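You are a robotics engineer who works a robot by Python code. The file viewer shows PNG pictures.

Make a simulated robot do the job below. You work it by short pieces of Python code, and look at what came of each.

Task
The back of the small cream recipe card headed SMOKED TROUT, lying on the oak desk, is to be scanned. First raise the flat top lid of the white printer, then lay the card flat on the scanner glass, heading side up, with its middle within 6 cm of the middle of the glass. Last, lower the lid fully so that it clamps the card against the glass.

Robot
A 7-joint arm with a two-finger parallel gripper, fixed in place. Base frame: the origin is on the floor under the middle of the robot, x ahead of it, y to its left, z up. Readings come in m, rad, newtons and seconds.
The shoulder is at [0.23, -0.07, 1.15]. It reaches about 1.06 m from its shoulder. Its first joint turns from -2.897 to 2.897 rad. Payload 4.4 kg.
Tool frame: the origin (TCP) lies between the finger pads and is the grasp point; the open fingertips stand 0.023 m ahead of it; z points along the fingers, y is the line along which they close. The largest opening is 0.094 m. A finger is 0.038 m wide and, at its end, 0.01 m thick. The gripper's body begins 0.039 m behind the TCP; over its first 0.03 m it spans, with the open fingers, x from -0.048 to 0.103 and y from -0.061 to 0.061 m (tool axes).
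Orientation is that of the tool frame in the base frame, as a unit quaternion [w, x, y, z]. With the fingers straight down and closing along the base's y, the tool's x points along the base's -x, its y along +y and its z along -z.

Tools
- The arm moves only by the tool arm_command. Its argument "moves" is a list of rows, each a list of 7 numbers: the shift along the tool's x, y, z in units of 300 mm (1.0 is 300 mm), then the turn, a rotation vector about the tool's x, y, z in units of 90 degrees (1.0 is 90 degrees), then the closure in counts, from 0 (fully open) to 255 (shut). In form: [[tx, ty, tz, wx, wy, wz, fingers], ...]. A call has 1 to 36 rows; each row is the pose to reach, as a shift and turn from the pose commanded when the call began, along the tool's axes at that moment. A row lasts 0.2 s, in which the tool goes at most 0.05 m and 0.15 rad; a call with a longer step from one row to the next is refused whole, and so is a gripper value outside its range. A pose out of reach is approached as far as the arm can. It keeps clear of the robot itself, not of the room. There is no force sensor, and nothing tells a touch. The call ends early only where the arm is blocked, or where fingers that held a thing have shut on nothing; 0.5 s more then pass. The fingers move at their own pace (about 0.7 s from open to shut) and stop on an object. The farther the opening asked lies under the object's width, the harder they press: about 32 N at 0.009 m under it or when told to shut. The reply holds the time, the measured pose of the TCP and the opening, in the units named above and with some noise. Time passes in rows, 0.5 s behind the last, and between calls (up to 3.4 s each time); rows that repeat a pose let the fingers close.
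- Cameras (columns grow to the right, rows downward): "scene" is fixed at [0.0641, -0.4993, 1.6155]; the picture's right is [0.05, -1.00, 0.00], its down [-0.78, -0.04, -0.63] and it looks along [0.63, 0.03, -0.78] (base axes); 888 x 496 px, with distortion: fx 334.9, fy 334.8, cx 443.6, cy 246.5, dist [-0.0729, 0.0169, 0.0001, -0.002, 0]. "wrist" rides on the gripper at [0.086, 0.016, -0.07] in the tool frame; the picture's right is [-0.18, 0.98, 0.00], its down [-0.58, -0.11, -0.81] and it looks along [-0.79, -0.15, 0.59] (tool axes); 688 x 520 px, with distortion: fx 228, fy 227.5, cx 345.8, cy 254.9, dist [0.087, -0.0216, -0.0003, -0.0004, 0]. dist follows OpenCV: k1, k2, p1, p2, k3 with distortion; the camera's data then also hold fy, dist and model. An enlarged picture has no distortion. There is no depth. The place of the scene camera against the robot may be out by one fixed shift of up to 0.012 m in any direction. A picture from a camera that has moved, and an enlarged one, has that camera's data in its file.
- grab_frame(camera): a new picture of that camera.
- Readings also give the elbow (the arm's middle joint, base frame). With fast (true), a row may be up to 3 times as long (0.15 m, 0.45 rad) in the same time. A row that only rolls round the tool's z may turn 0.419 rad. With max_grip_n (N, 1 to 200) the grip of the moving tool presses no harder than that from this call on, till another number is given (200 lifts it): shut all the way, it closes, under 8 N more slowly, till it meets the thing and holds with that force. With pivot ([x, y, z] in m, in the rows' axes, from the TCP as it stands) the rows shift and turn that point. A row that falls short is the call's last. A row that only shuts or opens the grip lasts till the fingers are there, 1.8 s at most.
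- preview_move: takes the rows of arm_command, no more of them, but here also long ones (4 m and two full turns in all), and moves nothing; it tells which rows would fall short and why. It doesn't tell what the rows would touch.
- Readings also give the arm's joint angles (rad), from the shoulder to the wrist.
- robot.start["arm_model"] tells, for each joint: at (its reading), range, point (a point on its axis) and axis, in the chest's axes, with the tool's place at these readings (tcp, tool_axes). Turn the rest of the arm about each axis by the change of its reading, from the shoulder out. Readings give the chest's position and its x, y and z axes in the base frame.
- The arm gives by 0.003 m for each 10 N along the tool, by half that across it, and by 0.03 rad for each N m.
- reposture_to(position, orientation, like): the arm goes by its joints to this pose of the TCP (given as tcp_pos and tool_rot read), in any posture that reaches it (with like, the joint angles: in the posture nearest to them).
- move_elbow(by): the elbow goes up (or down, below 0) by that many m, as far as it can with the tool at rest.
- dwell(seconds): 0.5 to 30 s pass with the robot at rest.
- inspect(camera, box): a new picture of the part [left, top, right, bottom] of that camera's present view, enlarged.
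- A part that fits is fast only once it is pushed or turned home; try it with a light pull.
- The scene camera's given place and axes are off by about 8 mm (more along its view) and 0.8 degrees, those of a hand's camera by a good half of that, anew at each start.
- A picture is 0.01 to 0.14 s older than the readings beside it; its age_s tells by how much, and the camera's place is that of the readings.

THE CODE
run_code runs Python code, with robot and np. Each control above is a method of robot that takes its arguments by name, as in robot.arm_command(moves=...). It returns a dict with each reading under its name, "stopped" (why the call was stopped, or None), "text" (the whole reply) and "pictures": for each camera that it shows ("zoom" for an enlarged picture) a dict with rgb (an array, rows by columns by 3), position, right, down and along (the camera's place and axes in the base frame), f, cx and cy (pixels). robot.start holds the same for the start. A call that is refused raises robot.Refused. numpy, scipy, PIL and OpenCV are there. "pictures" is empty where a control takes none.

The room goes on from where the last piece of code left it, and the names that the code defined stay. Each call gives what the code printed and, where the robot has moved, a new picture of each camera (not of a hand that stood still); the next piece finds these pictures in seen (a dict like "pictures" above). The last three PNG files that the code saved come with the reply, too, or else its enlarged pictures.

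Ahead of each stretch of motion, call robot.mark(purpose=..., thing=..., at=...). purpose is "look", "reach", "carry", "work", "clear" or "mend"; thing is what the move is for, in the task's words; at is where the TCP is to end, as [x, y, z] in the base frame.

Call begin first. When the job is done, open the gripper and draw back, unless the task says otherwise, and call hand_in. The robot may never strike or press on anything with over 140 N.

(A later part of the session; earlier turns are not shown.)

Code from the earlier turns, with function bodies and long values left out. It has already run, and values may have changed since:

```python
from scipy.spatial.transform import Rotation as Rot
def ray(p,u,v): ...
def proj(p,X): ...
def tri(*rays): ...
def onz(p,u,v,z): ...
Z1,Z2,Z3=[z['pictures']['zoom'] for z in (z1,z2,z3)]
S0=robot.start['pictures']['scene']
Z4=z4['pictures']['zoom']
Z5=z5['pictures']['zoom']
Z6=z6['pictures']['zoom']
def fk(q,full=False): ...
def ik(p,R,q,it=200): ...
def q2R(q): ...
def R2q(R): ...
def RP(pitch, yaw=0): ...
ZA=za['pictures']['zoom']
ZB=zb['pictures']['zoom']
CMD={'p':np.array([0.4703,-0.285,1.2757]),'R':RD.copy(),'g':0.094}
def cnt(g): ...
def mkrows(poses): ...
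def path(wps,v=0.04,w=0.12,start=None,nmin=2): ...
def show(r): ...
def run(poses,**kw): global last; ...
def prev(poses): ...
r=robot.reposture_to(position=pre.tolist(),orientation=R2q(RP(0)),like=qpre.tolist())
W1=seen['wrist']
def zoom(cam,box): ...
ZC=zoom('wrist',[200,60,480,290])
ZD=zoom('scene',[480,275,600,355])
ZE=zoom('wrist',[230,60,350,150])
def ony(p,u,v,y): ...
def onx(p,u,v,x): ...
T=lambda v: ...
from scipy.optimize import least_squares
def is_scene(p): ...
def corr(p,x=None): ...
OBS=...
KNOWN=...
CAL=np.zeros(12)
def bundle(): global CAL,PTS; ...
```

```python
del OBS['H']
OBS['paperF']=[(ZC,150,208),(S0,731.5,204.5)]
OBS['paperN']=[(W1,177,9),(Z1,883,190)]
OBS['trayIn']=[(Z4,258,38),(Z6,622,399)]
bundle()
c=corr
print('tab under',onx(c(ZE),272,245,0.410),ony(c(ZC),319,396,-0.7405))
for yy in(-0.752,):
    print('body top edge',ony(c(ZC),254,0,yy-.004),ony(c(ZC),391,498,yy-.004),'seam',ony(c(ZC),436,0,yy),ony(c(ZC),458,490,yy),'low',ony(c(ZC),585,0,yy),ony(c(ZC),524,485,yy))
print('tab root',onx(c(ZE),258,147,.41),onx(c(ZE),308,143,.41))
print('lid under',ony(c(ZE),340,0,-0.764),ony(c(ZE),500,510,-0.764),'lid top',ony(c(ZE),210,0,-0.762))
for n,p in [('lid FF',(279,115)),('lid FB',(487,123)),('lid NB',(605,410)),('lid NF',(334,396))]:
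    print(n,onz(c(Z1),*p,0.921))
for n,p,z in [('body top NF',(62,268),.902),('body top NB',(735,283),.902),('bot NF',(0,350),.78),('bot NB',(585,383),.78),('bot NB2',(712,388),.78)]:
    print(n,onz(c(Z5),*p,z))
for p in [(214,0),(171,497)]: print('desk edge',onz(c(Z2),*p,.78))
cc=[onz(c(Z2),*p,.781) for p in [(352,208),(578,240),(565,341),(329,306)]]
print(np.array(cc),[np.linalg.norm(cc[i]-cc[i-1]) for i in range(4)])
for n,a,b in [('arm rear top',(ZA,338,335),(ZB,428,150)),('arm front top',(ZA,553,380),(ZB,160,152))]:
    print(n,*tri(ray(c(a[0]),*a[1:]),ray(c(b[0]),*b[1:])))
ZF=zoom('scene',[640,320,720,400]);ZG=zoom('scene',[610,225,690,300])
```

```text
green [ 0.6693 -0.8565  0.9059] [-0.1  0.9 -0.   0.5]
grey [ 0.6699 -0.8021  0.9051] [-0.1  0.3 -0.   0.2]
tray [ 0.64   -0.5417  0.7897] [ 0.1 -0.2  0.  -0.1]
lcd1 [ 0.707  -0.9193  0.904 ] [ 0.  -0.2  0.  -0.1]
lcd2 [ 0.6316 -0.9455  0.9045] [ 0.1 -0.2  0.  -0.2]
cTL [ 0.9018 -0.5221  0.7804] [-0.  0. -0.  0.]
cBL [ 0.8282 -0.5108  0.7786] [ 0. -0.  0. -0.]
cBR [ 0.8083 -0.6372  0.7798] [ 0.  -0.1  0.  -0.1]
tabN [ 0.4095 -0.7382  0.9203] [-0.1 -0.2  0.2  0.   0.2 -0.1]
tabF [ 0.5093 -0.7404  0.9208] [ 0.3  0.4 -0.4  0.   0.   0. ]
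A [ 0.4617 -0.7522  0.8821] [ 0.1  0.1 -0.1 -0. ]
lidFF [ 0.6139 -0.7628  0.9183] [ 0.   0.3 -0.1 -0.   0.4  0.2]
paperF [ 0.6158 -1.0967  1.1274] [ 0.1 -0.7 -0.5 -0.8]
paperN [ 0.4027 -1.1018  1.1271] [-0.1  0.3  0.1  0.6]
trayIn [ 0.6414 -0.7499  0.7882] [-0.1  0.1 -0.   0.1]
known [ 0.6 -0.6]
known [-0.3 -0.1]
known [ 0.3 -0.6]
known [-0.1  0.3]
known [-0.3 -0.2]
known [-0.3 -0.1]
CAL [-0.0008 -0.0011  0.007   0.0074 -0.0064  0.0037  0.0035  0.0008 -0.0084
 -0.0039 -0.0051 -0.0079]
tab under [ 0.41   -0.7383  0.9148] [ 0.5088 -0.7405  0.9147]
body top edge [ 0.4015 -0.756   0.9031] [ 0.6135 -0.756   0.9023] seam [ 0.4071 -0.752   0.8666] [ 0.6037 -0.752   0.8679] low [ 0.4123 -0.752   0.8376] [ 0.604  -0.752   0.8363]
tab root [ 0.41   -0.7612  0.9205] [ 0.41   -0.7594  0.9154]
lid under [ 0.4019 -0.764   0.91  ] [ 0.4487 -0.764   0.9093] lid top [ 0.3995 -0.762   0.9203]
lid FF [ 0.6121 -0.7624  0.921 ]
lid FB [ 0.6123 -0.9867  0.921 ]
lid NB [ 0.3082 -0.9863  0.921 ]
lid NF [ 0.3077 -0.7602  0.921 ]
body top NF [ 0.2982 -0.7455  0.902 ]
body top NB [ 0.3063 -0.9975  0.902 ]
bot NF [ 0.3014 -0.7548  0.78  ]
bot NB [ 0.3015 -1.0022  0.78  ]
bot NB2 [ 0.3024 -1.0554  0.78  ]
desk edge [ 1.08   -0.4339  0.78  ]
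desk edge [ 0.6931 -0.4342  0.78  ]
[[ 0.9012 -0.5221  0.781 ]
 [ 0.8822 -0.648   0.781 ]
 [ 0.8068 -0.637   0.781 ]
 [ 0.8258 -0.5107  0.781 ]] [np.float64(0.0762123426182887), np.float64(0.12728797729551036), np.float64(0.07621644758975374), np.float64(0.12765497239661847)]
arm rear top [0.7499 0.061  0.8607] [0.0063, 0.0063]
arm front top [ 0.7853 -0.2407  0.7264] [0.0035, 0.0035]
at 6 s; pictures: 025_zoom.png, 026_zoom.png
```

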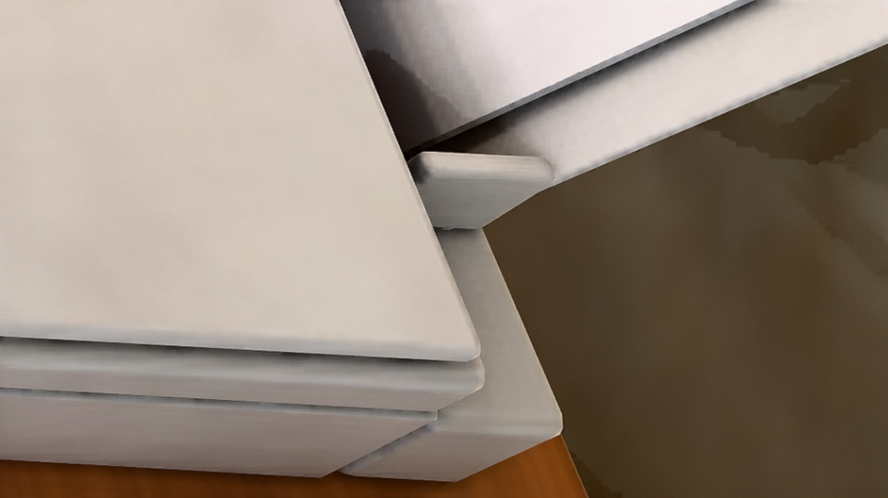

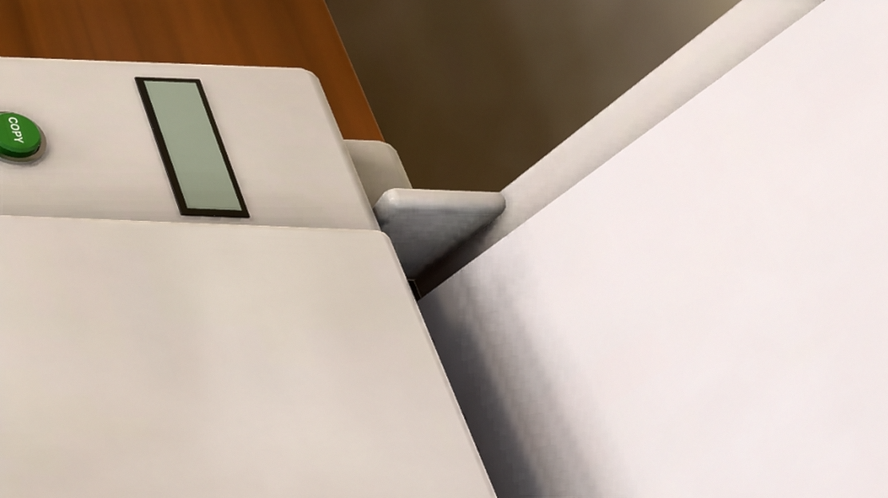

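```python
HY,HZ=-0.985,0.912
def lidpose(a,pitch,g=0.03,r=0.231,h=0.003,x=0.46,yaw=0):
    # inner tip edge of the lower finger at radius r along the lid, h above the hinge's plane
    a=np.radians(a)
    tip=np.array([x,HY+r*np.cos(a)-h*np.sin(a),HZ+r*np.sin(a)+h*np.cos(a)])
    R=RP(pitch,yaw)
    return tip-R@np.array([0,g/2,0.023]),R,g
def simq(poses,q=None,every=1):
    q=np.array(last['joint angles']) if q is None else q
    for i,(p,R,g) in enumerate(poses):
        q,e=ik(p,R,q)
        if i%every==0 or i==len(poses)-1: print(i,p,np.round(q,2),round(e,4),np.round(fk(q,True)[2][3],2))
last=r
arc=[lidpose(a,a*0.5) for a in range(0,101,10)]
simq(arc);prev(arc)
```

```text
0 [ 0.46  -0.731  0.93 ] [ 0.8   1.14 -0.39  1.91  0.58 -1.27 -1.34] 0.0 [ 0.52 -0.4   1.31]
1 [ 0.46   -0.7364  0.972 ] [ 0.81  1.02 -0.4   1.95  0.53 -1.13 -1.38] 0.0 [ 0.51 -0.38  1.36]
2 [ 0.46   -0.7489  1.0126] [ 0.82  0.92 -0.42  1.95  0.49 -0.97 -1.42] 0.0 [ 0.49 -0.37  1.4 ]
3 [ 0.46   -0.7681  1.0505] [ 0.83  0.84 -0.43  1.91  0.46 -0.78 -1.47] 0.0 [ 0.47 -0.36  1.44]
4 [ 0.46   -0.7935  1.0847] [ 0.85  0.78 -0.44  1.83  0.46 -0.58 -1.52] 0.0 [ 0.45 -0.35  1.45]
5 [ 0.46   -0.8243  1.1142] [ 0.87  0.77 -0.47  1.72  0.47 -0.37 -1.57] 0.0 [ 0.44 -0.35  1.46]
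6 [ 0.46   -0.8597  1.138 ] [ 0.89  0.79 -0.51  1.58  0.5  -0.15 -1.61] 0.0 [ 0.44 -0.36  1.45]
7 [ 0.46   -0.8986  1.1556] [ 0.91  0.85 -0.57  1.39  0.53  0.08 -1.61] 0.0 [ 0.44 -0.38  1.43]
8 [ 0.46   -0.9399  1.1663] [ 0.95  0.94 -0.63  1.17  0.54  0.32 -1.58] 0.0 [ 0.44 -0.41  1.4 ]
9 [ 0.46   -0.9823  1.1699] [ 1.04  1.06 -0.66  0.87  0.53  0.57 -1.51] 0.0 [ 0.42 -0.45  1.35]
10 [ 0.46   -1.0248  1.1662] [ 1.25  1.33 -0.69  0.19  0.51  0.98 -1.33] 0.001 [ 0.35 -0.51  1.23]
every row is in reach
at 6 s; pictures: scene, wrist
```

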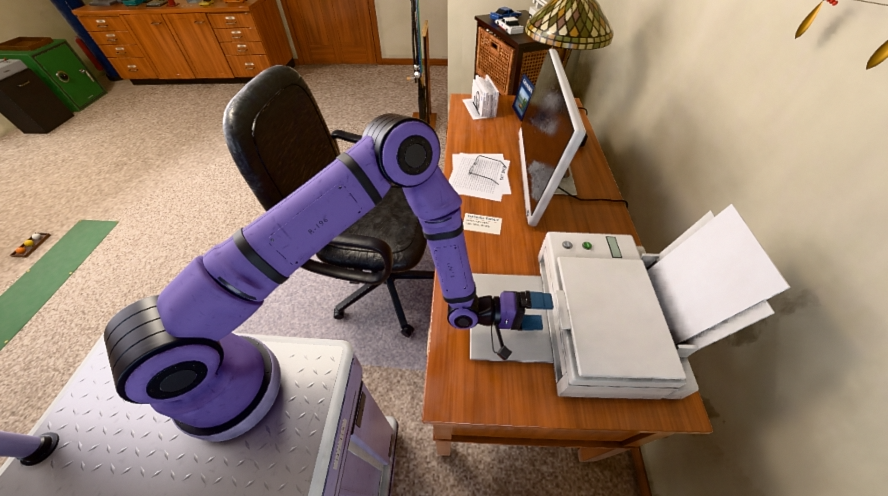

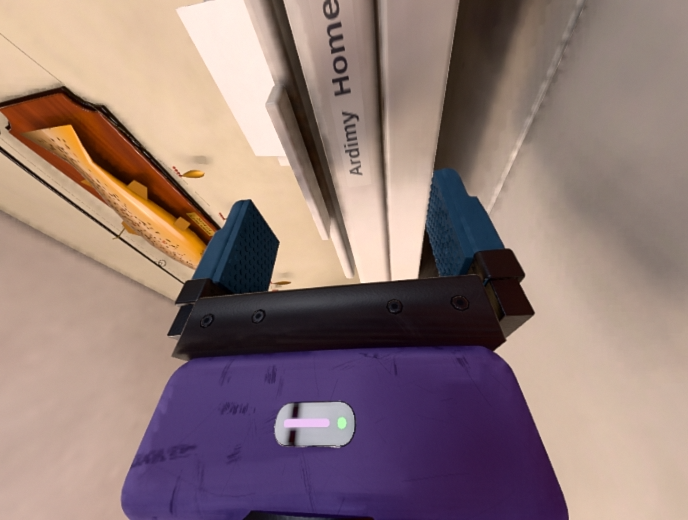

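```python
robot.mark(purpose='reach',thing='top lid of the white printer',at=[0.46,-0.724,0.925])
pp=path([([0.461,-0.706,0.921],RP(0),0.03),([0.46,-0.724,0.925],RP(0),0.03)],v=0.015)
print(len(pp));run(pp)
ZH=zoom('wrist',[240,130,440,290])
```

```text
6
stopped None | t 7.3 tcp [ 0.4605 -0.7248  0.9239] cmd [ 0.46  -0.724  0.925] gap 0.0302
 rot err [-0.0014 -0.      0.0028] q [0.803, 1.141, -0.384, 1.925, 0.585, -1.288, -1.339] elbow [0.5245, -0.3974, 1.3093] fk [ 0.4581 -0.7228  0.9271]
at 7 s; pictures: scene, wrist, 030_zoom.png
```

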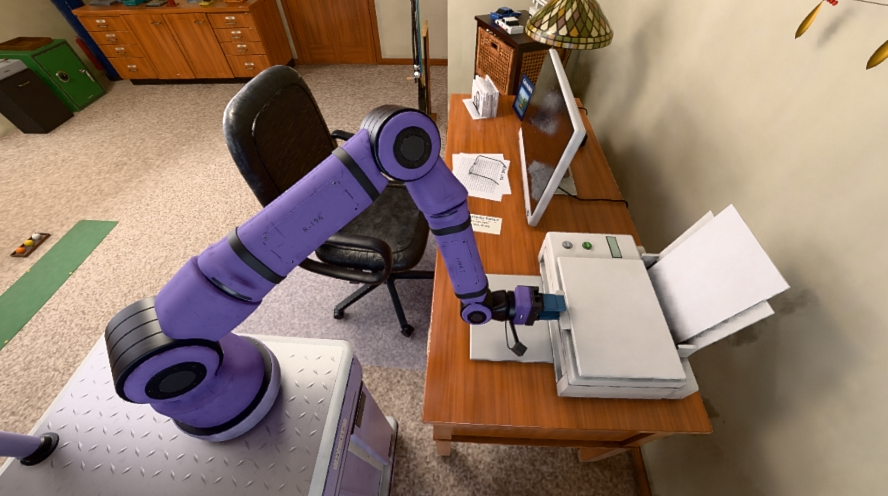

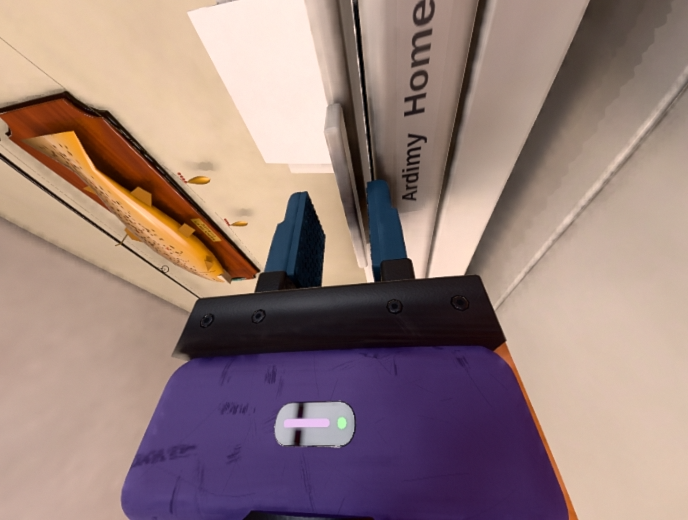

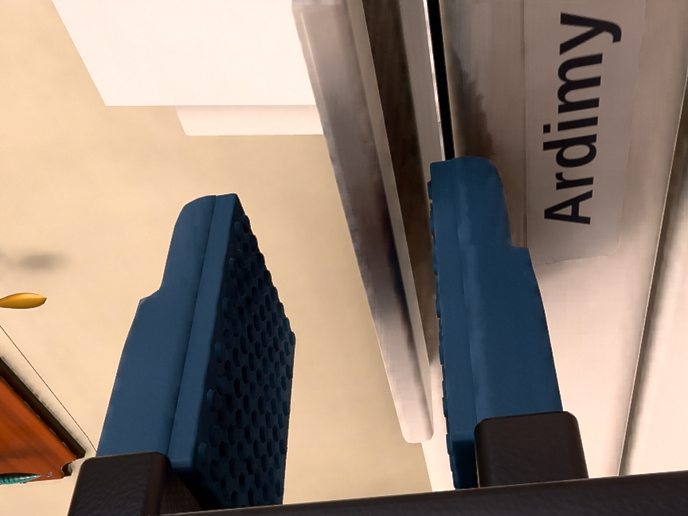

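```python
ZI=zoom('wrist',[290,70,390,150]);ZJ=zoom('scene',[510,280,600,345])
print(proj(corr(ZI),PTS['tabN']),proj(corr(ZH),[PTS['tabF'],PTS['A'],PTS['paperF']]))
print(proj(corr(ZH),T([[.019,-.015,.023],[-.019,-.015,.023],[.019,.015,.023]])))
```

```text
[[241.2648 383.6724]] [[405.421  439.8338]
 [584.4145 218.8889]
 [102.5254 102.3276]]
[[229.6232 190.9104]
 [290.2263 341.1642]
 [413.4319 163.2324]]
at 7 s; pictures: 032_zoom.png, 033_zoom.png
```

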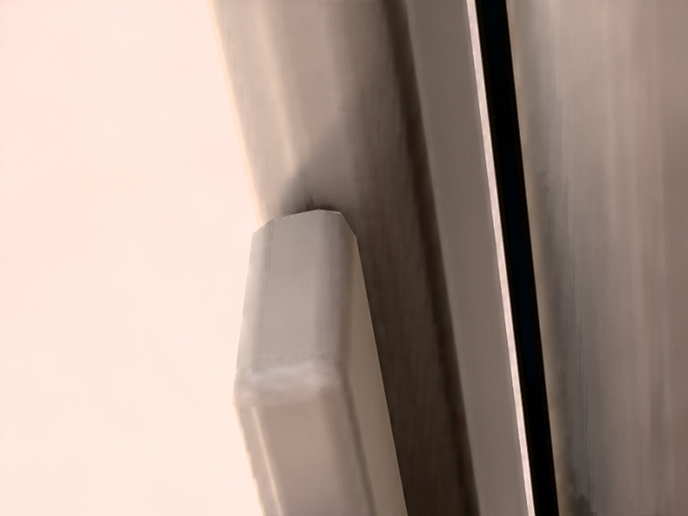

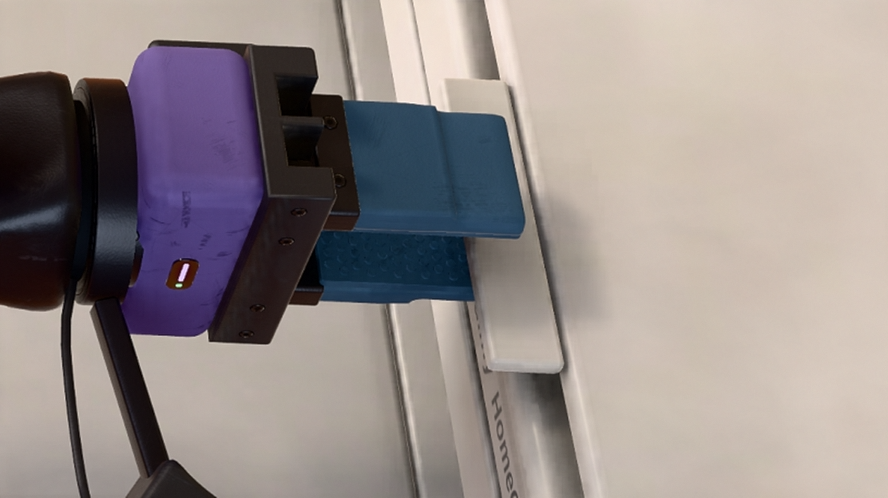

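```python
end=lidpose(50,25)
robot.mark(purpose='work',thing='top lid of the white printer',at=end[0].tolist())
pp=[(np.array([0.46,-0.7265,0.9285]),RP(0),0.03),(np.array([0.46,-0.7315,0.931]),RP(0),0.03)]+[lidpose(a,a*0.5,r=0.2305) for a in (2,5,9,14,19,24,29,34,39,44,48,50)]
run(pp)
ZK=zoom('scene',[520,210,760,410]);ZL=zoom('wrist',[230,90,450,290])
```

```text
stopped None | t 10.4 tcp [ 0.46   -0.8252  1.1147] cmd [ 0.46   -0.8246  1.1138] gap 0.0303
 rot err [0.0028 0.0021 0.0034] q [0.867, 0.761, -0.475, 1.726, 0.464, -0.361, -1.567] elbow [0.4388, -0.3468, 1.4641] fk [ 0.4588 -0.8229  1.1167]
at 10 s; pictures: scene, wrist, 035_zoom.png, 036_zoom.png
```

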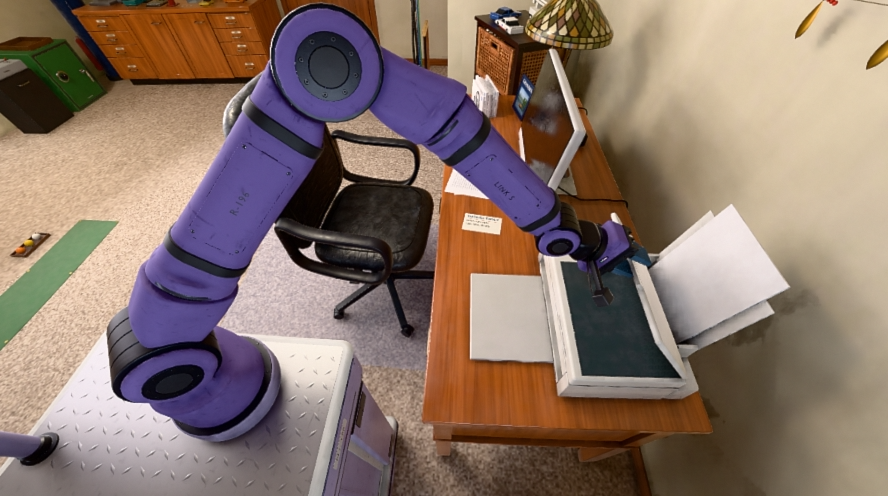

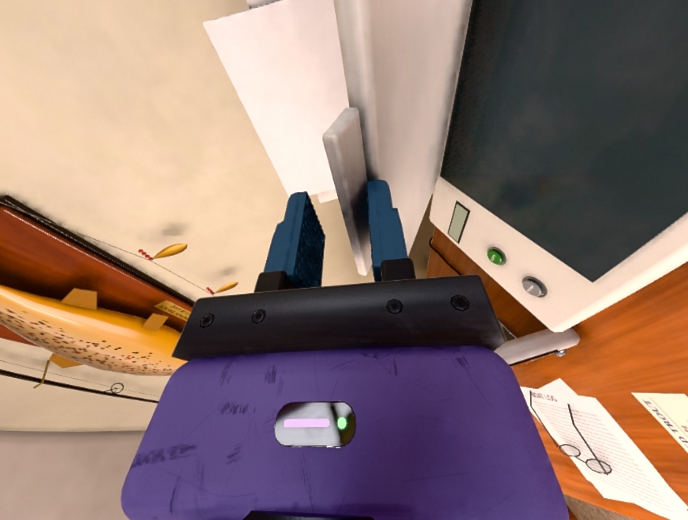

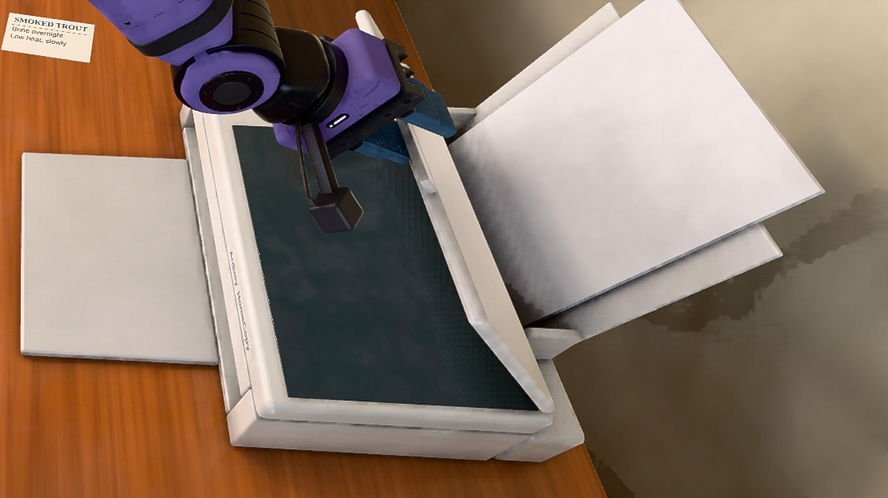

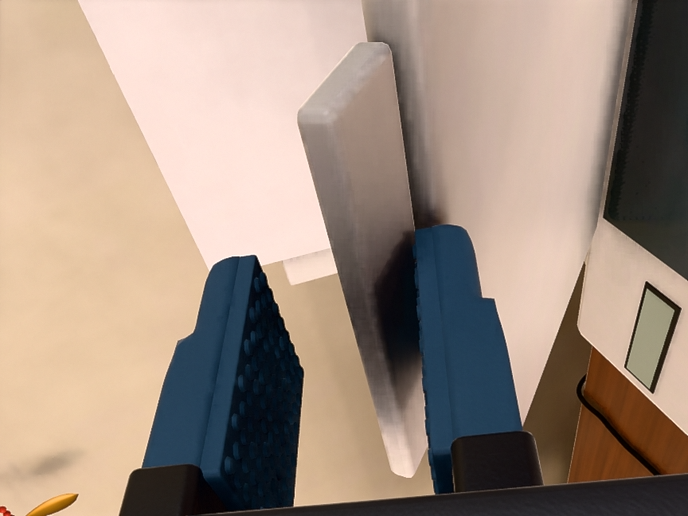

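```python
W2=seen['wrist']
tN=onx(c(ZL),298,115,0.4095);tF=onx(c(ZL),392,474,0.5093);print(tN,tF,tri(ray(c(ZL),298,115),ray(c(ZK),427,181)))
print('root',onx(c(ZL),359,43,.4095))
for X in (PTS['tabN'],PTS['tabF'],tN,tF): print(np.hypot(X[1]-HY,X[2]-HZ),np.degrees(np.arctan2(X[2]-HZ,X[1]-HY)))
print('lid near front top',onx(c(ZK),486,320,.308),'rear top',onx(c(ZK),554,405,.308),'rear bottom',onx(c(ZK),542,412,.308))
ZM=zoom('wrist',[400,130,688,400]);ZN=zoom('scene',[645,345,705,400])
print('glass FF',tri(ray(c(ZK),232,126),ray(c(W2),592,282)))
for p in [(232,126),(289,398),(541,411)]: print(onz(c(ZK),*p,.904))
print(onz(c(W2),440,176,.904),onz(c(W2),592,282,.904))
print(proj(c(W2),[PTS['green'],PTS['grey'],cc[1]]))
```

```text
[ 0.4095 -0.8307  1.1067] [ 0.5093 -0.8323  1.1064] (array([ 0.4103, -0.8329,  1.1061]), [0.0002, 0.0002])
root [ 0.4095 -0.8444  1.091 ]
0.246979297167137 1.9236099059919727
0.24472346421238814 2.0635404372435318
0.24848644935416153 51.60320048973665
0.24718373026197077 51.85815784833361
lid near front top [ 0.308  -0.8486  1.0884] rear top [ 0.308  -0.9862  0.9271] rear bottom [ 0.308  -0.9869  0.9082]
glass FF (array([ 0.6106, -0.772 ,  0.9024]), [0.0006, 0.0006])
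[ 0.61   -0.7718  0.904 ]
[ 0.3097 -0.7723  0.904 ]
[ 0.3102 -0.9893  0.904 ]
[ 0.609  -0.9859  0.904 ] [ 0.6081 -0.7714  0.904 ]
[[493.7156 257.3105]
 [530.4956 287.6355]
 [627.3141 392.5011]]
at 10 s; pictures: 038_zoom.png, 039_zoom.png
```

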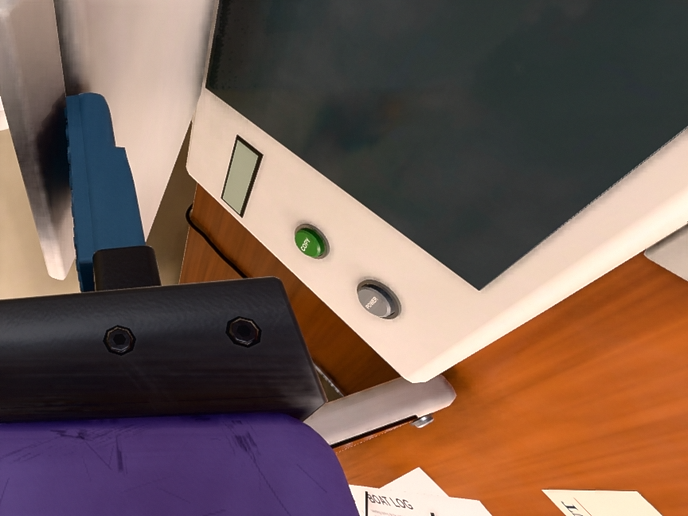

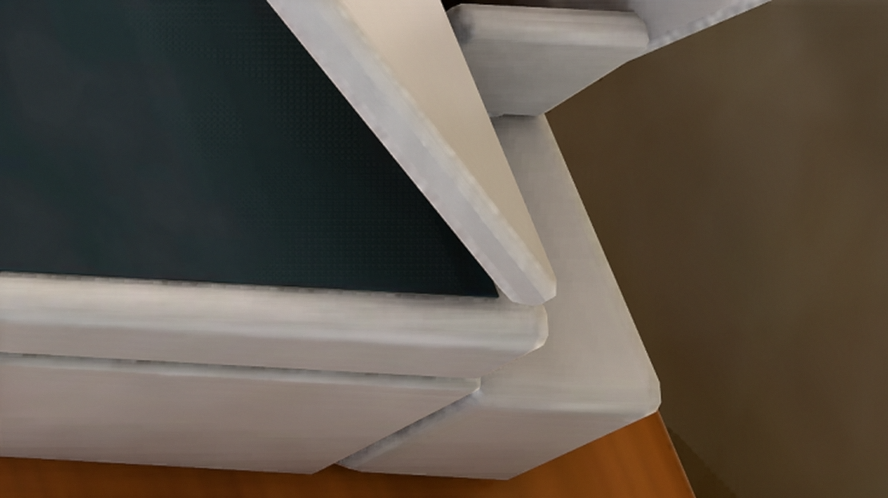

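```python
HY,HZ=-0.9855,0.913
end=lidpose(74,37)
robot.mark(purpose='work',thing='top lid of the white printer',at=end[0].tolist())
pp=[lidpose(a,a*0.5) for a in (52,56,60,64,67,70,72,74)]
pp.append((pp[-1][0],pp[-1][1],0.042))
run(pp)
ZK=zoom('scene',[520,210,760,410]);ZL=zoom('wrist',[230,90,450,290])
```

```text
stopped None | t 12.5 tcp [ 0.4598 -0.9151  1.1632] cmd [ 0.46   -0.9154  1.1617] gap 0.0422
 rot err [ 0.0031 -0.0027 -0.0009] q [0.927, 0.867, -0.586, 1.311, 0.478, 0.185, -1.553] elbow [0.438, -0.3866, 1.427] fk [ 0.4591 -0.9135  1.167 ]
at 13 s; pictures: scene, wrist, 041_zoom.png, 042_zoom.png
```

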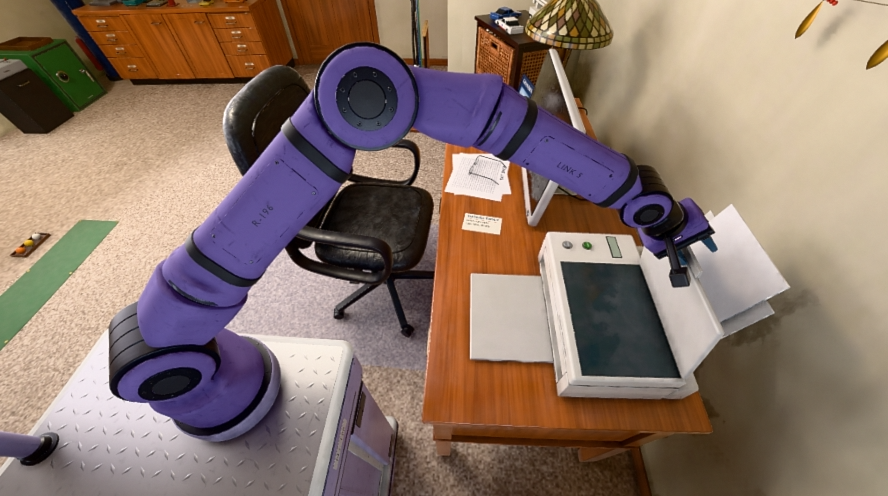

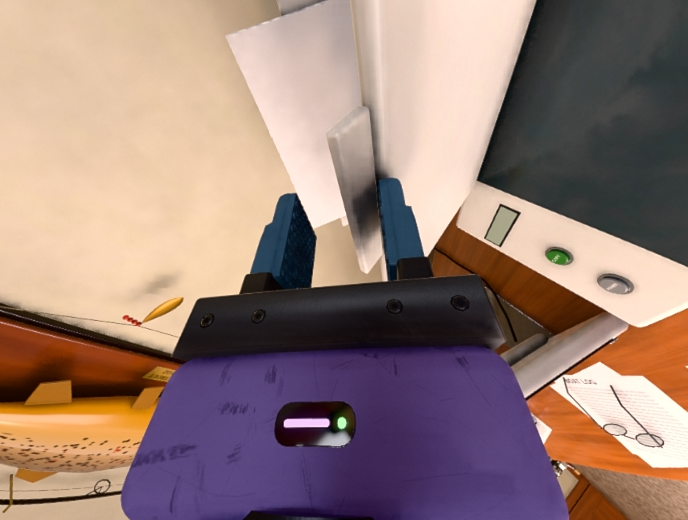

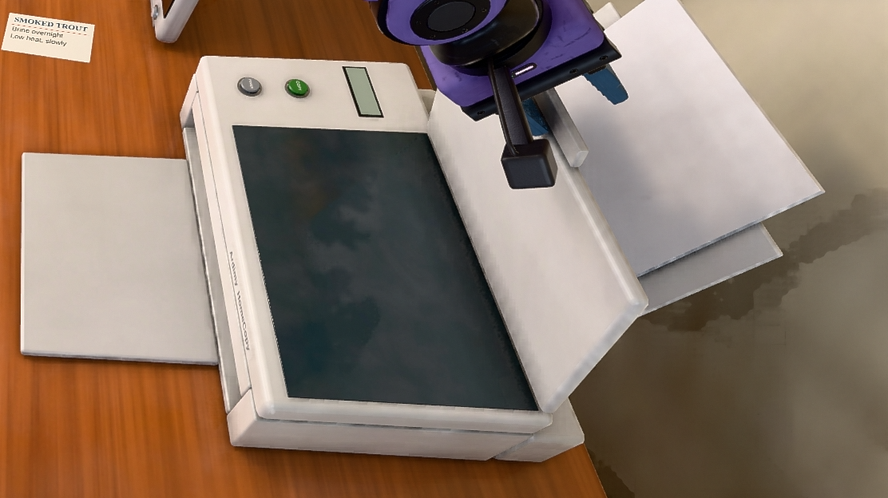

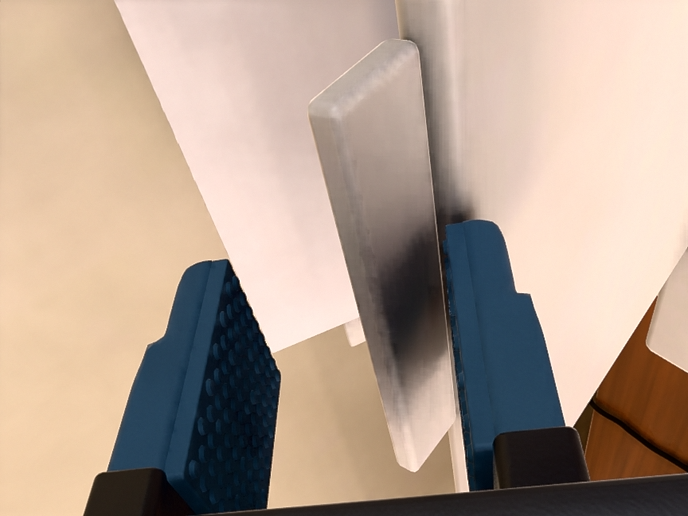

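```python
def ang(X): return round(np.hypot(X[1]-HY,X[2]-HZ),4),round(np.degrees(np.arctan2(X[2]-HZ,X[1]-HY)),2)
tN2=onx(c(ZL),308,105,0.4095);tF2=onx(c(ZL),399,465,0.5093)
for X in (PTS['tabN'],PTS['tabF'],tN,tF,tN2,tF2): print(X,ang(X))
print('finger tip',ang(T([0,.021,.023])), 'before',ang(lidpose(50,25,r=.2305)[0]+RP(25)@[0,.015,.023]-[0,-.0005,.001]))
ZM=zoom('wrist',[345,150,425,215])
```

```text
[ 0.4095 -0.7382  0.9203] (np.float64(0.2474), np.float64(1.69))
[ 0.5093 -0.7404  0.9208] (np.float64(0.2452), np.float64(1.83))
[ 0.4095 -0.8307  1.1067] (np.float64(0.248), np.float64(51.37))
[ 0.5093 -0.8323  1.1064] (np.float64(0.2467), np.float64(51.62))
[ 0.4095 -0.9218  1.1519] (np.float64(0.2473), np.float64(75.07))
[ 0.5093 -0.9225  1.1515] (np.float64(0.2467), np.float64(75.21))
finger tip (np.float64(0.2274), np.float64(73.55)) before (np.float64(0.2301), np.float64(50.49))
at 13 s; pictures: 044_zoom.png
```

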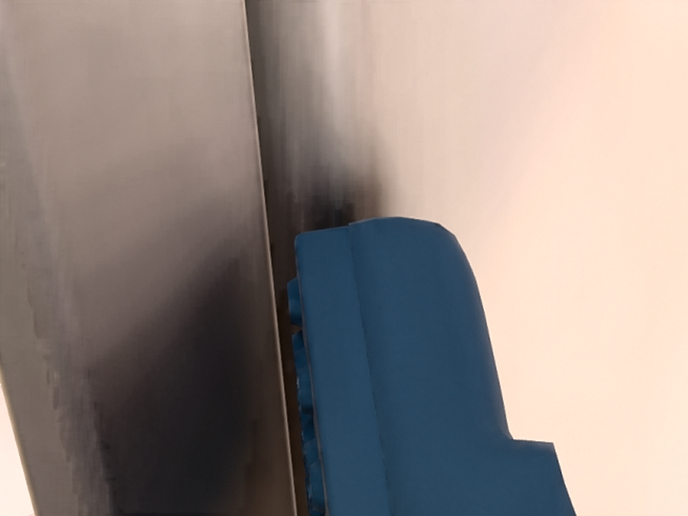

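```python
end=lidpose(89,44,r=.233)
robot.mark(purpose='work',thing='top lid of the white printer',at=end[0].tolist())
pp=[lidpose(a,min(44,a*0.5),r=.233) for a in (76,79,82,85,87.5,89)]
run(pp)
ZK=zoom('scene',[520,210,760,410]);ZL=zoom('wrist',[230,90,450,290])
```

```text
stopped None | t 14.3 tcp [ 0.4613 -0.9752  1.1703] cmd [ 0.46   -0.9783  1.1728] gap 0.0318
 rot err [0.0143 0.0079 0.0032] q [1.028, 1.026, -0.634, 0.927, 0.497, 0.539, -1.51] elbow [0.4253, -0.4393, 1.3616] fk [ 0.4582 -0.9741  1.1746]
at 14 s; pictures: scene, wrist, 046_zoom.png, 047_zoom.png
```

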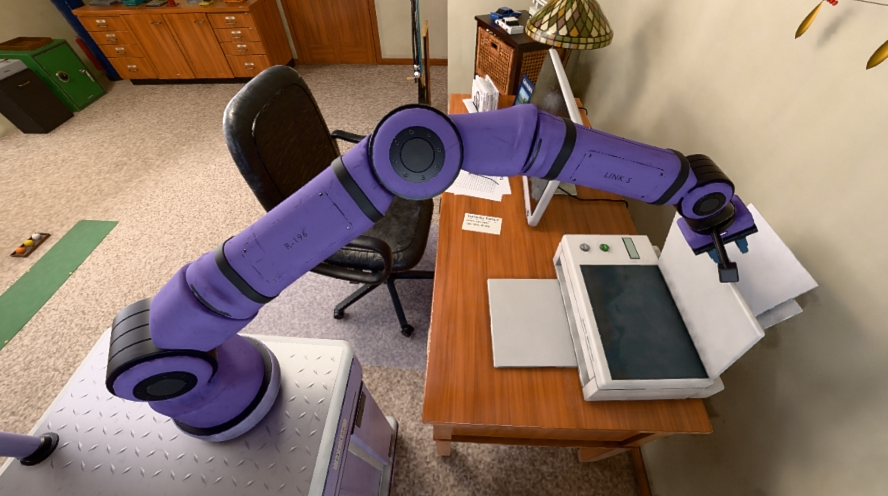

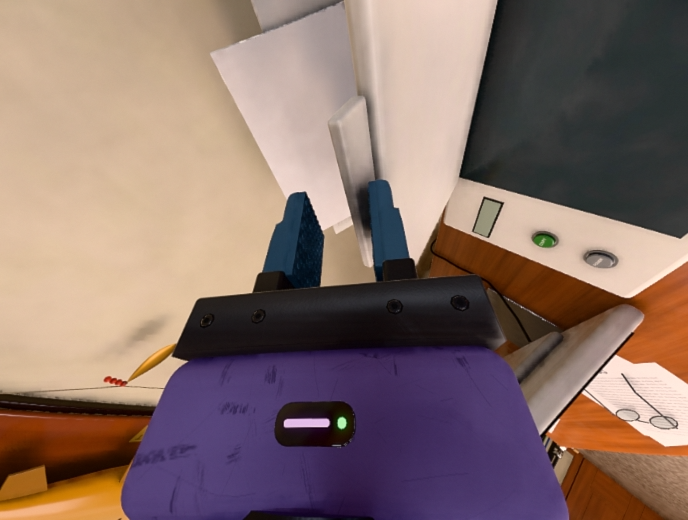

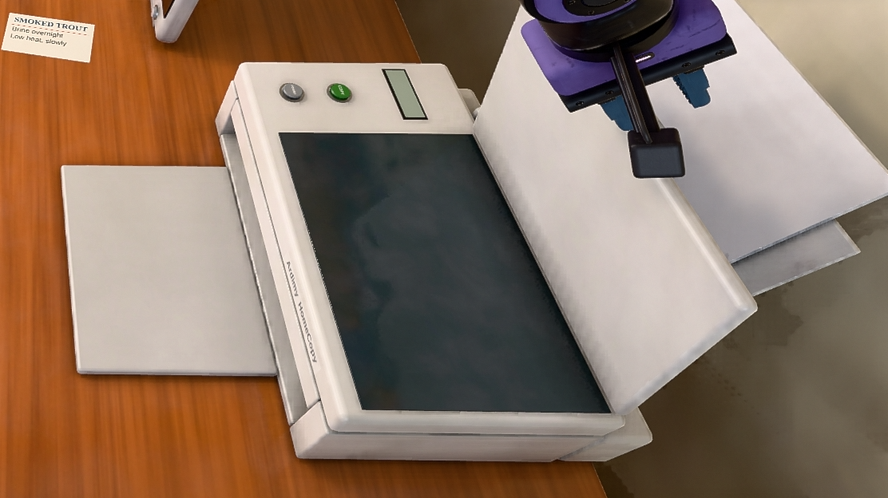

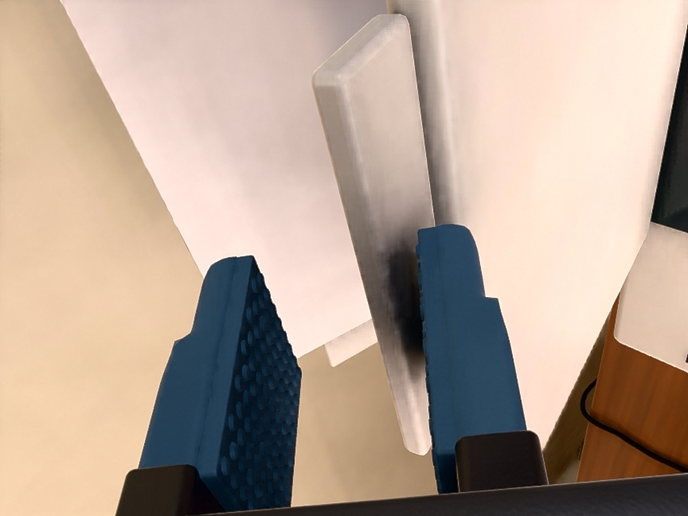

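```python
W3=seen['wrist']
# printer features in its first pose
PM={'gFF':onz(c(ZK),232,126,.904),'gNF':onz(c(ZK),289,398,.904),'gNB':onz(c(ZK),538,410,.904),'gFB':onz(c(ZK),427,133,.904),
 'green':onz(c(ZK),297,86,.906),'grey':onz(c(ZK),249,85,.906),'trayF':onz(c(ZK),22,153,.79),'trayN':onz(c(ZK),21,353,.79),'trayIn':onz(c(ZK),185,159,.79),
 'lcd1':onz(c(ZK),343,66,.904),'lcd2':onz(c(ZK),384,117,.904),'paperN':PTS['paperN'],'botNF':onz(c(ZK),231,445,.781)}
PC=np.array([0.505,-0.875,0.78])
def fitprinter(obs,planar=False):
    def tf(x,X):
        if planar: x=np.array([x[0],x[1],0,0,0,x[5]])
        return PC+x[:3]+Rot.from_rotvec(x[3:]).apply(X-PC)
    f=lambda x:np.concatenate([proj(c(p),tf(x,PM[n]))[0]-[u,v] for n,p,u,v in obs]+[x*1e-3])
    s=least_squares(f,np.zeros(6));print('shift',s.x[:3],'rot deg',np.degrees(s.x[3:]),'res',np.round(s.fun[:-6],1));return s.x
x=fitprinter([('gFF',ZK,279,132),('gNF',ZK,362,410),('gNB',ZK,611,413),('gFB',ZK,472,134),('green',ZK,339,91),('grey',ZK,291,91),('trayF',ZK,62,166),('trayN',ZK,77,371),('trayIn',ZK,225,167),('lcd1',ZK,382,68),('lcd2',ZK,428,120),('botNF',ZK,297,457),('paperN',seen['scene'],818,286)])
tN3=onx(c(ZL),312,79,0.4095+x[0]+0.003);print(tN3)
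ZO=zoom('scene',[470,190,840,440])
```

```text
shift [-0.0033 -0.0545 -0.0005] rot deg [-0.0417  0.1     2.23  ] res [-0.6  1.4  0.5  0.1 -0.8 -0.7  0.3  0.3  0.2 -0.4  0.4  0.1 -0.9 -0.2
  0.6  0.3  0.2 -0.5  0.6  0.9  0.3 -0.6 -1.   0.1  0.8 -1.2]
[ 0.4092 -0.9864  1.1524]
at 14 s; pictures: 049_zoom.png
```

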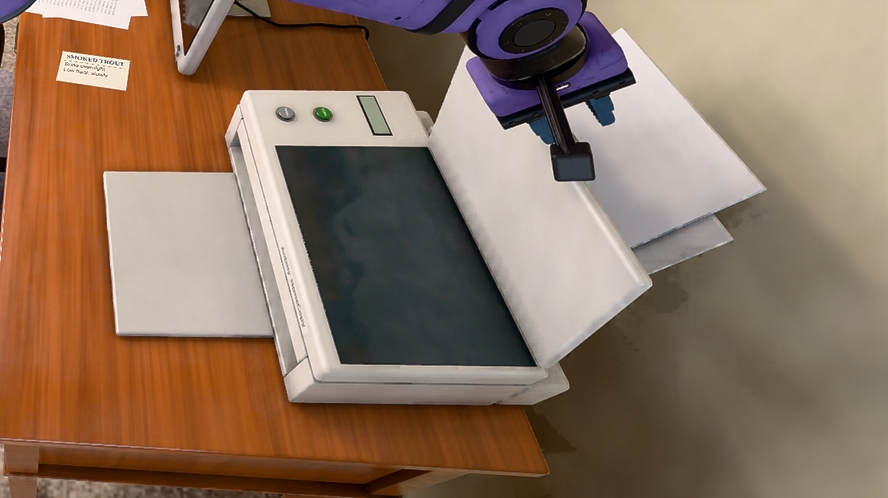

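```python
tgt=CMD['p']+[0,0.035,-0.004]
robot.mark(purpose='clear',thing='top lid of the white printer',at=tgt.tolist())
pp=[(CMD['p']+np.array([0,0.035,-0.004])*s,RP(44-3*s),g) for s,g in ((0.08,0.042),(0.28,0.062),(0.6,0.082),(0.87,0.094),(1,0.094))]
run(pp)
ZK=zoom('scene',[520,210,760,410])
```

```text
stopped None | t 15.7 tcp [ 0.4603 -0.9428  1.1683] cmd [ 0.46   -0.9433  1.1688] gap 0.0935
 rot err [ 0.0013  0.0018 -0.0008] q [0.965, 0.934, -0.614, 1.148, 0.497, 0.351, -1.546] elbow [0.4359, -0.4066, 1.3998] fk [ 0.4591 -0.9416  1.1718]
at 16 s; pictures: scene, wrist, 051_zoom.png
```

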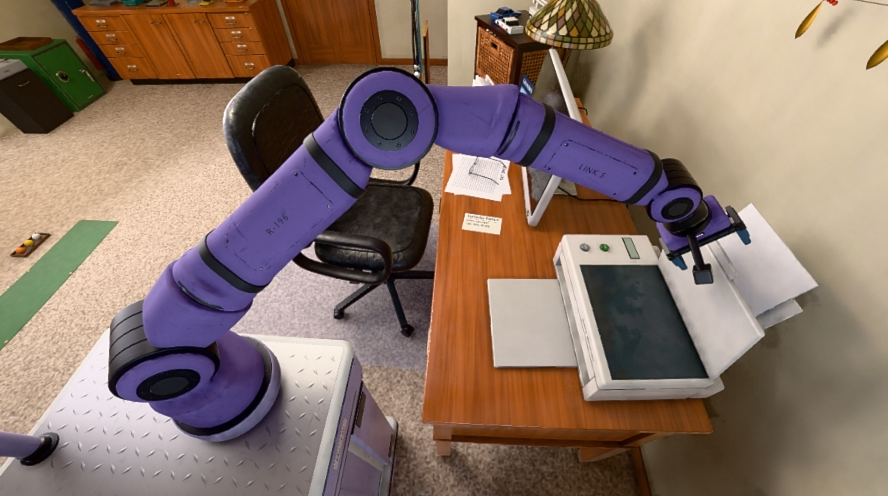

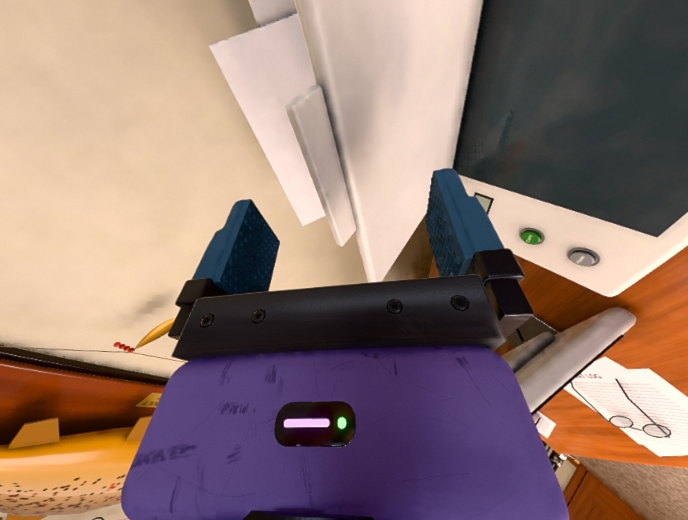

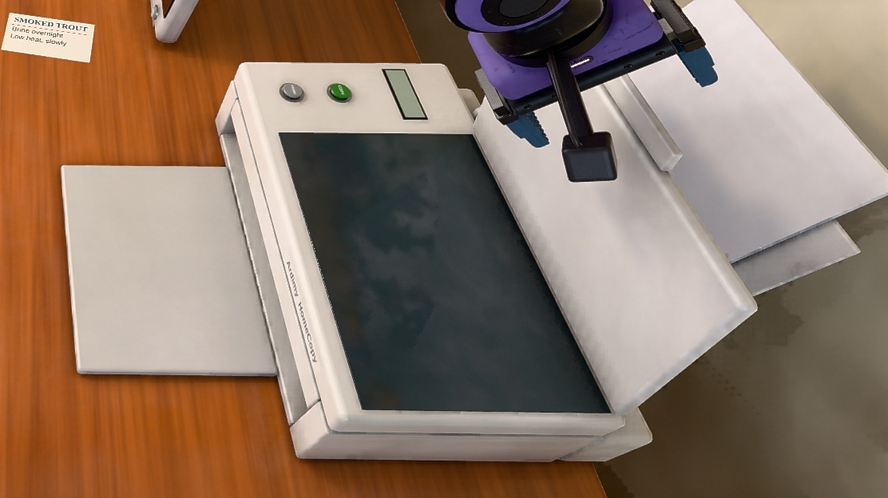

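```python
robot.mark(purpose='mend',thing='white printer',at=[0.497,-0.802,0.871])
pp=path([([0.475,-0.835,1.10],RP(27,1),0.094),([0.49,-0.762,0.975],RP(10,2),0.094),([0.495,-0.755,0.873],RP(0,2.2),0.094)])
for p,R,g in pp: print(p,p+R@[0,.057,.023])
simq(pp,every=3)
run(pp)
ZP=zoom('wrist',[200,0,620,300])
```

```text
[ 0.4614 -0.9316  1.1641] [ 0.4614 -0.9128  1.1056]
[ 0.4643 -0.9088  1.1534] [ 0.4642 -0.8926  1.0941]
[ 0.4687 -0.8763  1.1343] [ 0.4685 -0.8643  1.074 ]
[ 0.4731 -0.8465  1.1111] [ 0.473  -0.839   1.0501]
[ 0.4776 -0.8203  1.0839] [ 0.4775 -0.8177  1.0225]
[ 0.4818 -0.7969  1.0542] [ 0.4819 -0.7991  0.9927]
[ 0.4857 -0.7774  1.0218] [ 0.4859 -0.7841  0.9607]
[ 0.4891 -0.7641  0.9865] [ 0.4895 -0.7754  0.926 ]
[ 0.4917 -0.7591  0.9489] [ 0.4923 -0.7748  0.8894]
[ 0.4937 -0.7561  0.911 ] [ 0.4944 -0.7757  0.8527]
[ 0.4946 -0.7551  0.8857] [ 0.4955 -0.777   0.8282]
[ 0.495 -0.755  0.873] [ 0.4959 -0.778   0.816 ]
0 [ 0.4614 -0.9316  1.1641] [ 0.95  0.92 -0.6   1.21  0.5   0.29 -1.56] 0.0 [ 0.44 -0.4   1.41]
3 [ 0.4731 -0.8465  1.1111] [ 0.89  0.8  -0.47  1.62  0.5  -0.24 -1.61] 0.0 [ 0.44 -0.36  1.45]
6 [ 0.4857 -0.7774  1.0218] [ 0.85  0.89 -0.37  1.85  0.47 -0.79 -1.5 ] 0.0 [ 0.47 -0.37  1.41]
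9 [ 0.4937 -0.7561  0.911 ] [ 0.83  1.17 -0.34  1.8   0.56 -1.17 -1.41] 0.0 [ 0.52 -0.41  1.3 ]
11 [ 0.495 -0.755  0.873] [ 0.83  1.26 -0.34  1.73  0.59 -1.26 -1.39] 0.0 [ 0.53 -0.42  1.25]
stopped None | t 18.5 tcp [ 0.495  -0.7557  0.8745] cmd [ 0.495 -0.755  0.873] gap 0.0935
 rot err [ 0.0029 -0.0014 -0.003 ] q [0.824, 1.26, -0.349, 1.742, 0.595, -1.253, -1.382] elbow [0.5286, -0.4142, 1.2593] fk [ 0.4936 -0.7545  0.8759]
at 18 s; pictures: scene, wrist, 054_zoom.png
```

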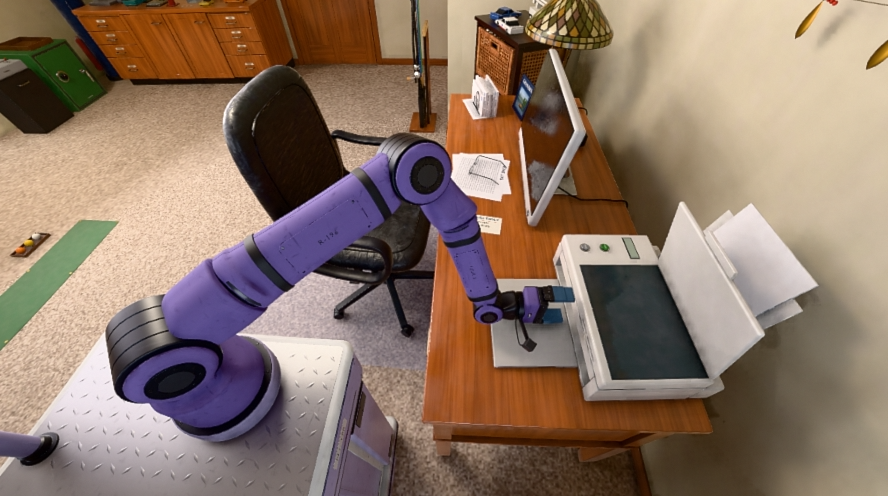

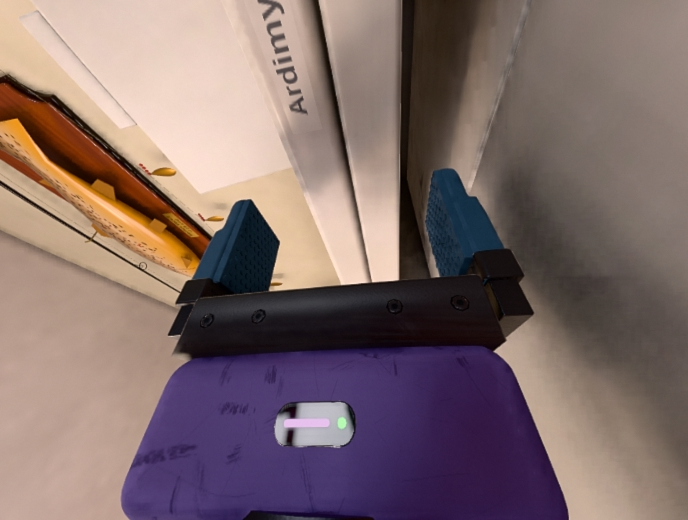

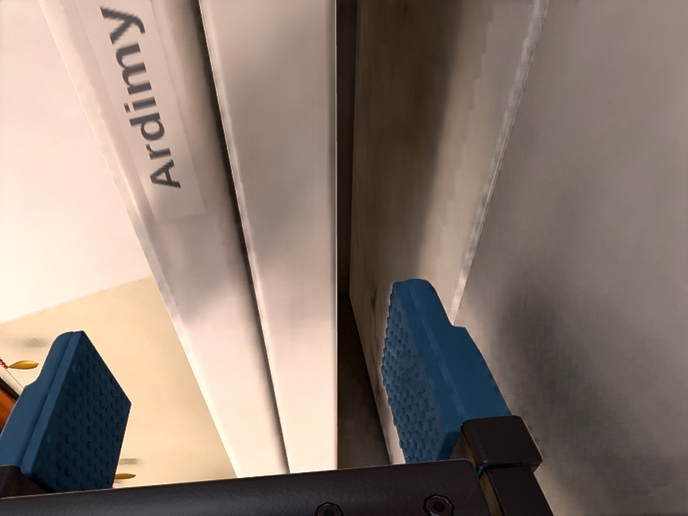

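```python
def onplane(p,u,v,X0,n):
    o,d=ray(p,u,v);return o+d*((X0-o)@n)/(d@n)
Rz=Rot.from_euler('z',2.23,degrees=True);tf=lambda X:PC+[-.0033,-.0545,0]+Rz.apply(np.array(X)-PC)
X0=tf([0.5,-0.7515,0.87]);n=Rz.apply([0,1,0])
print('A',proj(c(ZP),tf(PTS['A'])))
for nme,p in [('top',(40,0)),('top',(236,477)),('low',(336,0)),('low',(338,468))]: print(nme,onplane(c(ZP),*p,X0,n))
print('slot back',onz(c(ZP),357,0,.792),onz(c(ZP),349,292,.792),'floor front',onz(c(ZP),537,0,.792))
```

```text
A [[184.55   182.4742]]
top [ 0.4125 -0.8094  0.9019]
top [ 0.6301 -0.8009  0.9029]
low [ 0.4243 -0.8089  0.8385]
low [ 0.6295 -0.8009  0.8373]
slot back [ 0.4751 -1.069   0.792 ] [ 0.703  -1.0567  0.792 ] floor front [ 0.4342 -0.8166  0.792 ]
at 18 s; pictures: none, as the robot has not moved
```

```python
robot.mark(purpose='mend',thing='white printer',at=[0.497,-0.803,0.8705])
G=np.array([0.497,-0.803,0.8705])
pp=path([(G,RP(0,2.2),0.086)],v=0.014)
pp+=[(G,RP(0,2.2),0.052)]
run(pp)
ZK=zoom('scene',[520,210,760,410])
```

```text
stopped None | t 20.5 tcp [ 0.4969 -0.8027  0.8736] cmd [ 0.497  -0.803   0.8705] gap 0.069
 rot err [-0.     -0.     -0.0045] q [0.867, 1.293, -0.361, 1.607, 0.578, -1.171, -1.417] elbow [0.5171, -0.4311, 1.241] fk [ 0.4961 -0.8021  0.8759]
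at 21 s; pictures: scene, wrist, 057_zoom.png
```

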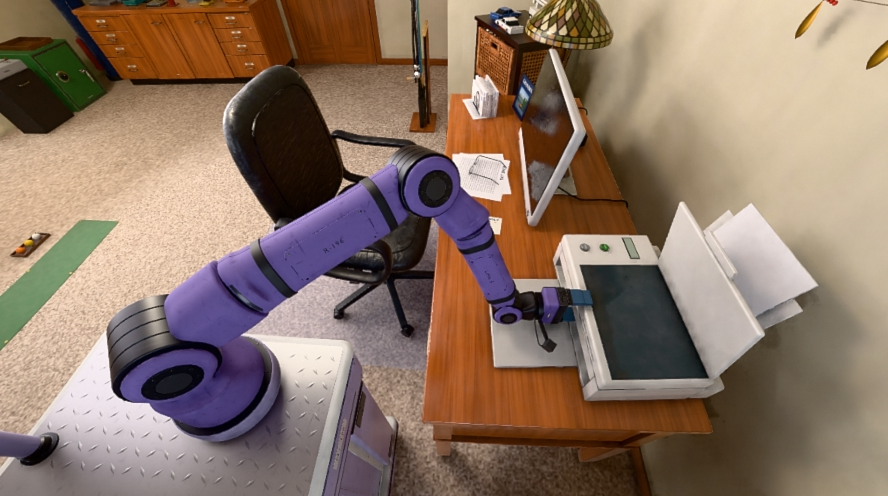

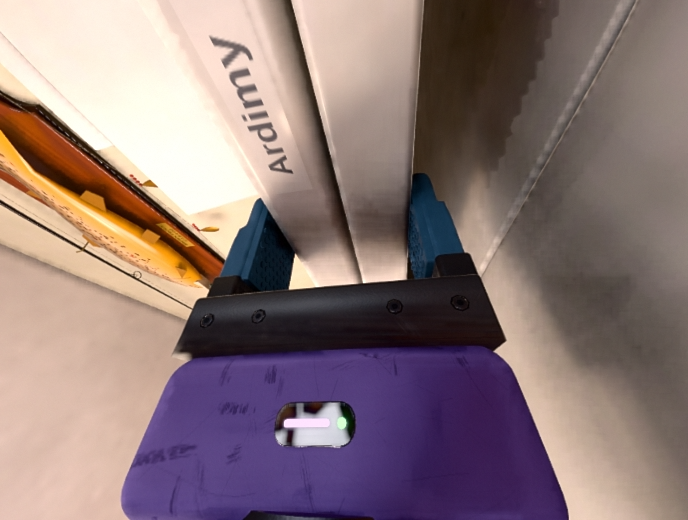

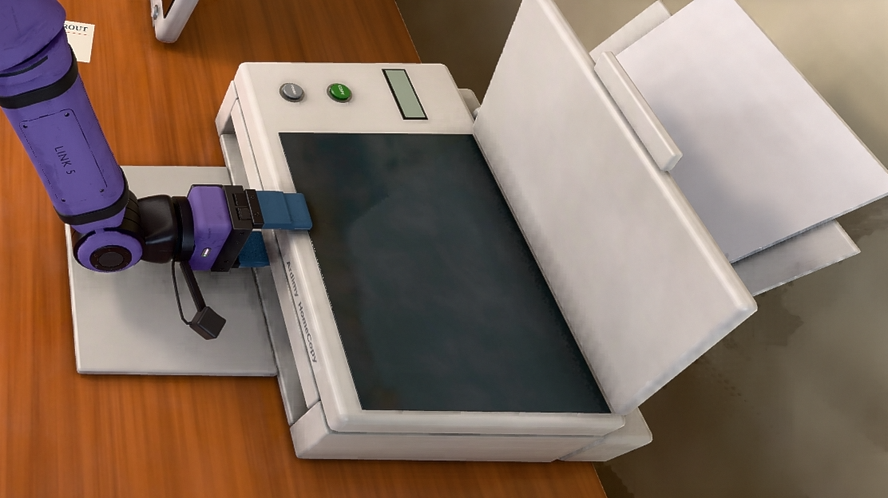

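```python
G2=PC+Rz.inv().apply(G-PC-[-.0033,-.0545,0])+[0,0.004,0.0025];print(G2)
robot.mark(purpose='mend',thing='white printer',at=G2.tolist())
run(path([(G2,RP(0,-0.3),0.052)],v=0.009))
ZK=zoom('scene',[520,210,760,410])
```

```text
[ 0.5052 -0.7444  0.873 ]
stopped None | t 22.6 tcp [ 0.5037 -0.7487  0.8726] cmd [ 0.5052 -0.7444  0.873 ] gap 0.069
 rot err [-0.0042  0.      0.0024] q [0.806, 1.26, -0.332, 1.737, 0.667, -1.258, -1.421] elbow [0.535, -0.4072, 1.256] fk [ 0.5025 -0.7469  0.8756]
at 23 s; pictures: scene, wrist, 060_zoom.png
```

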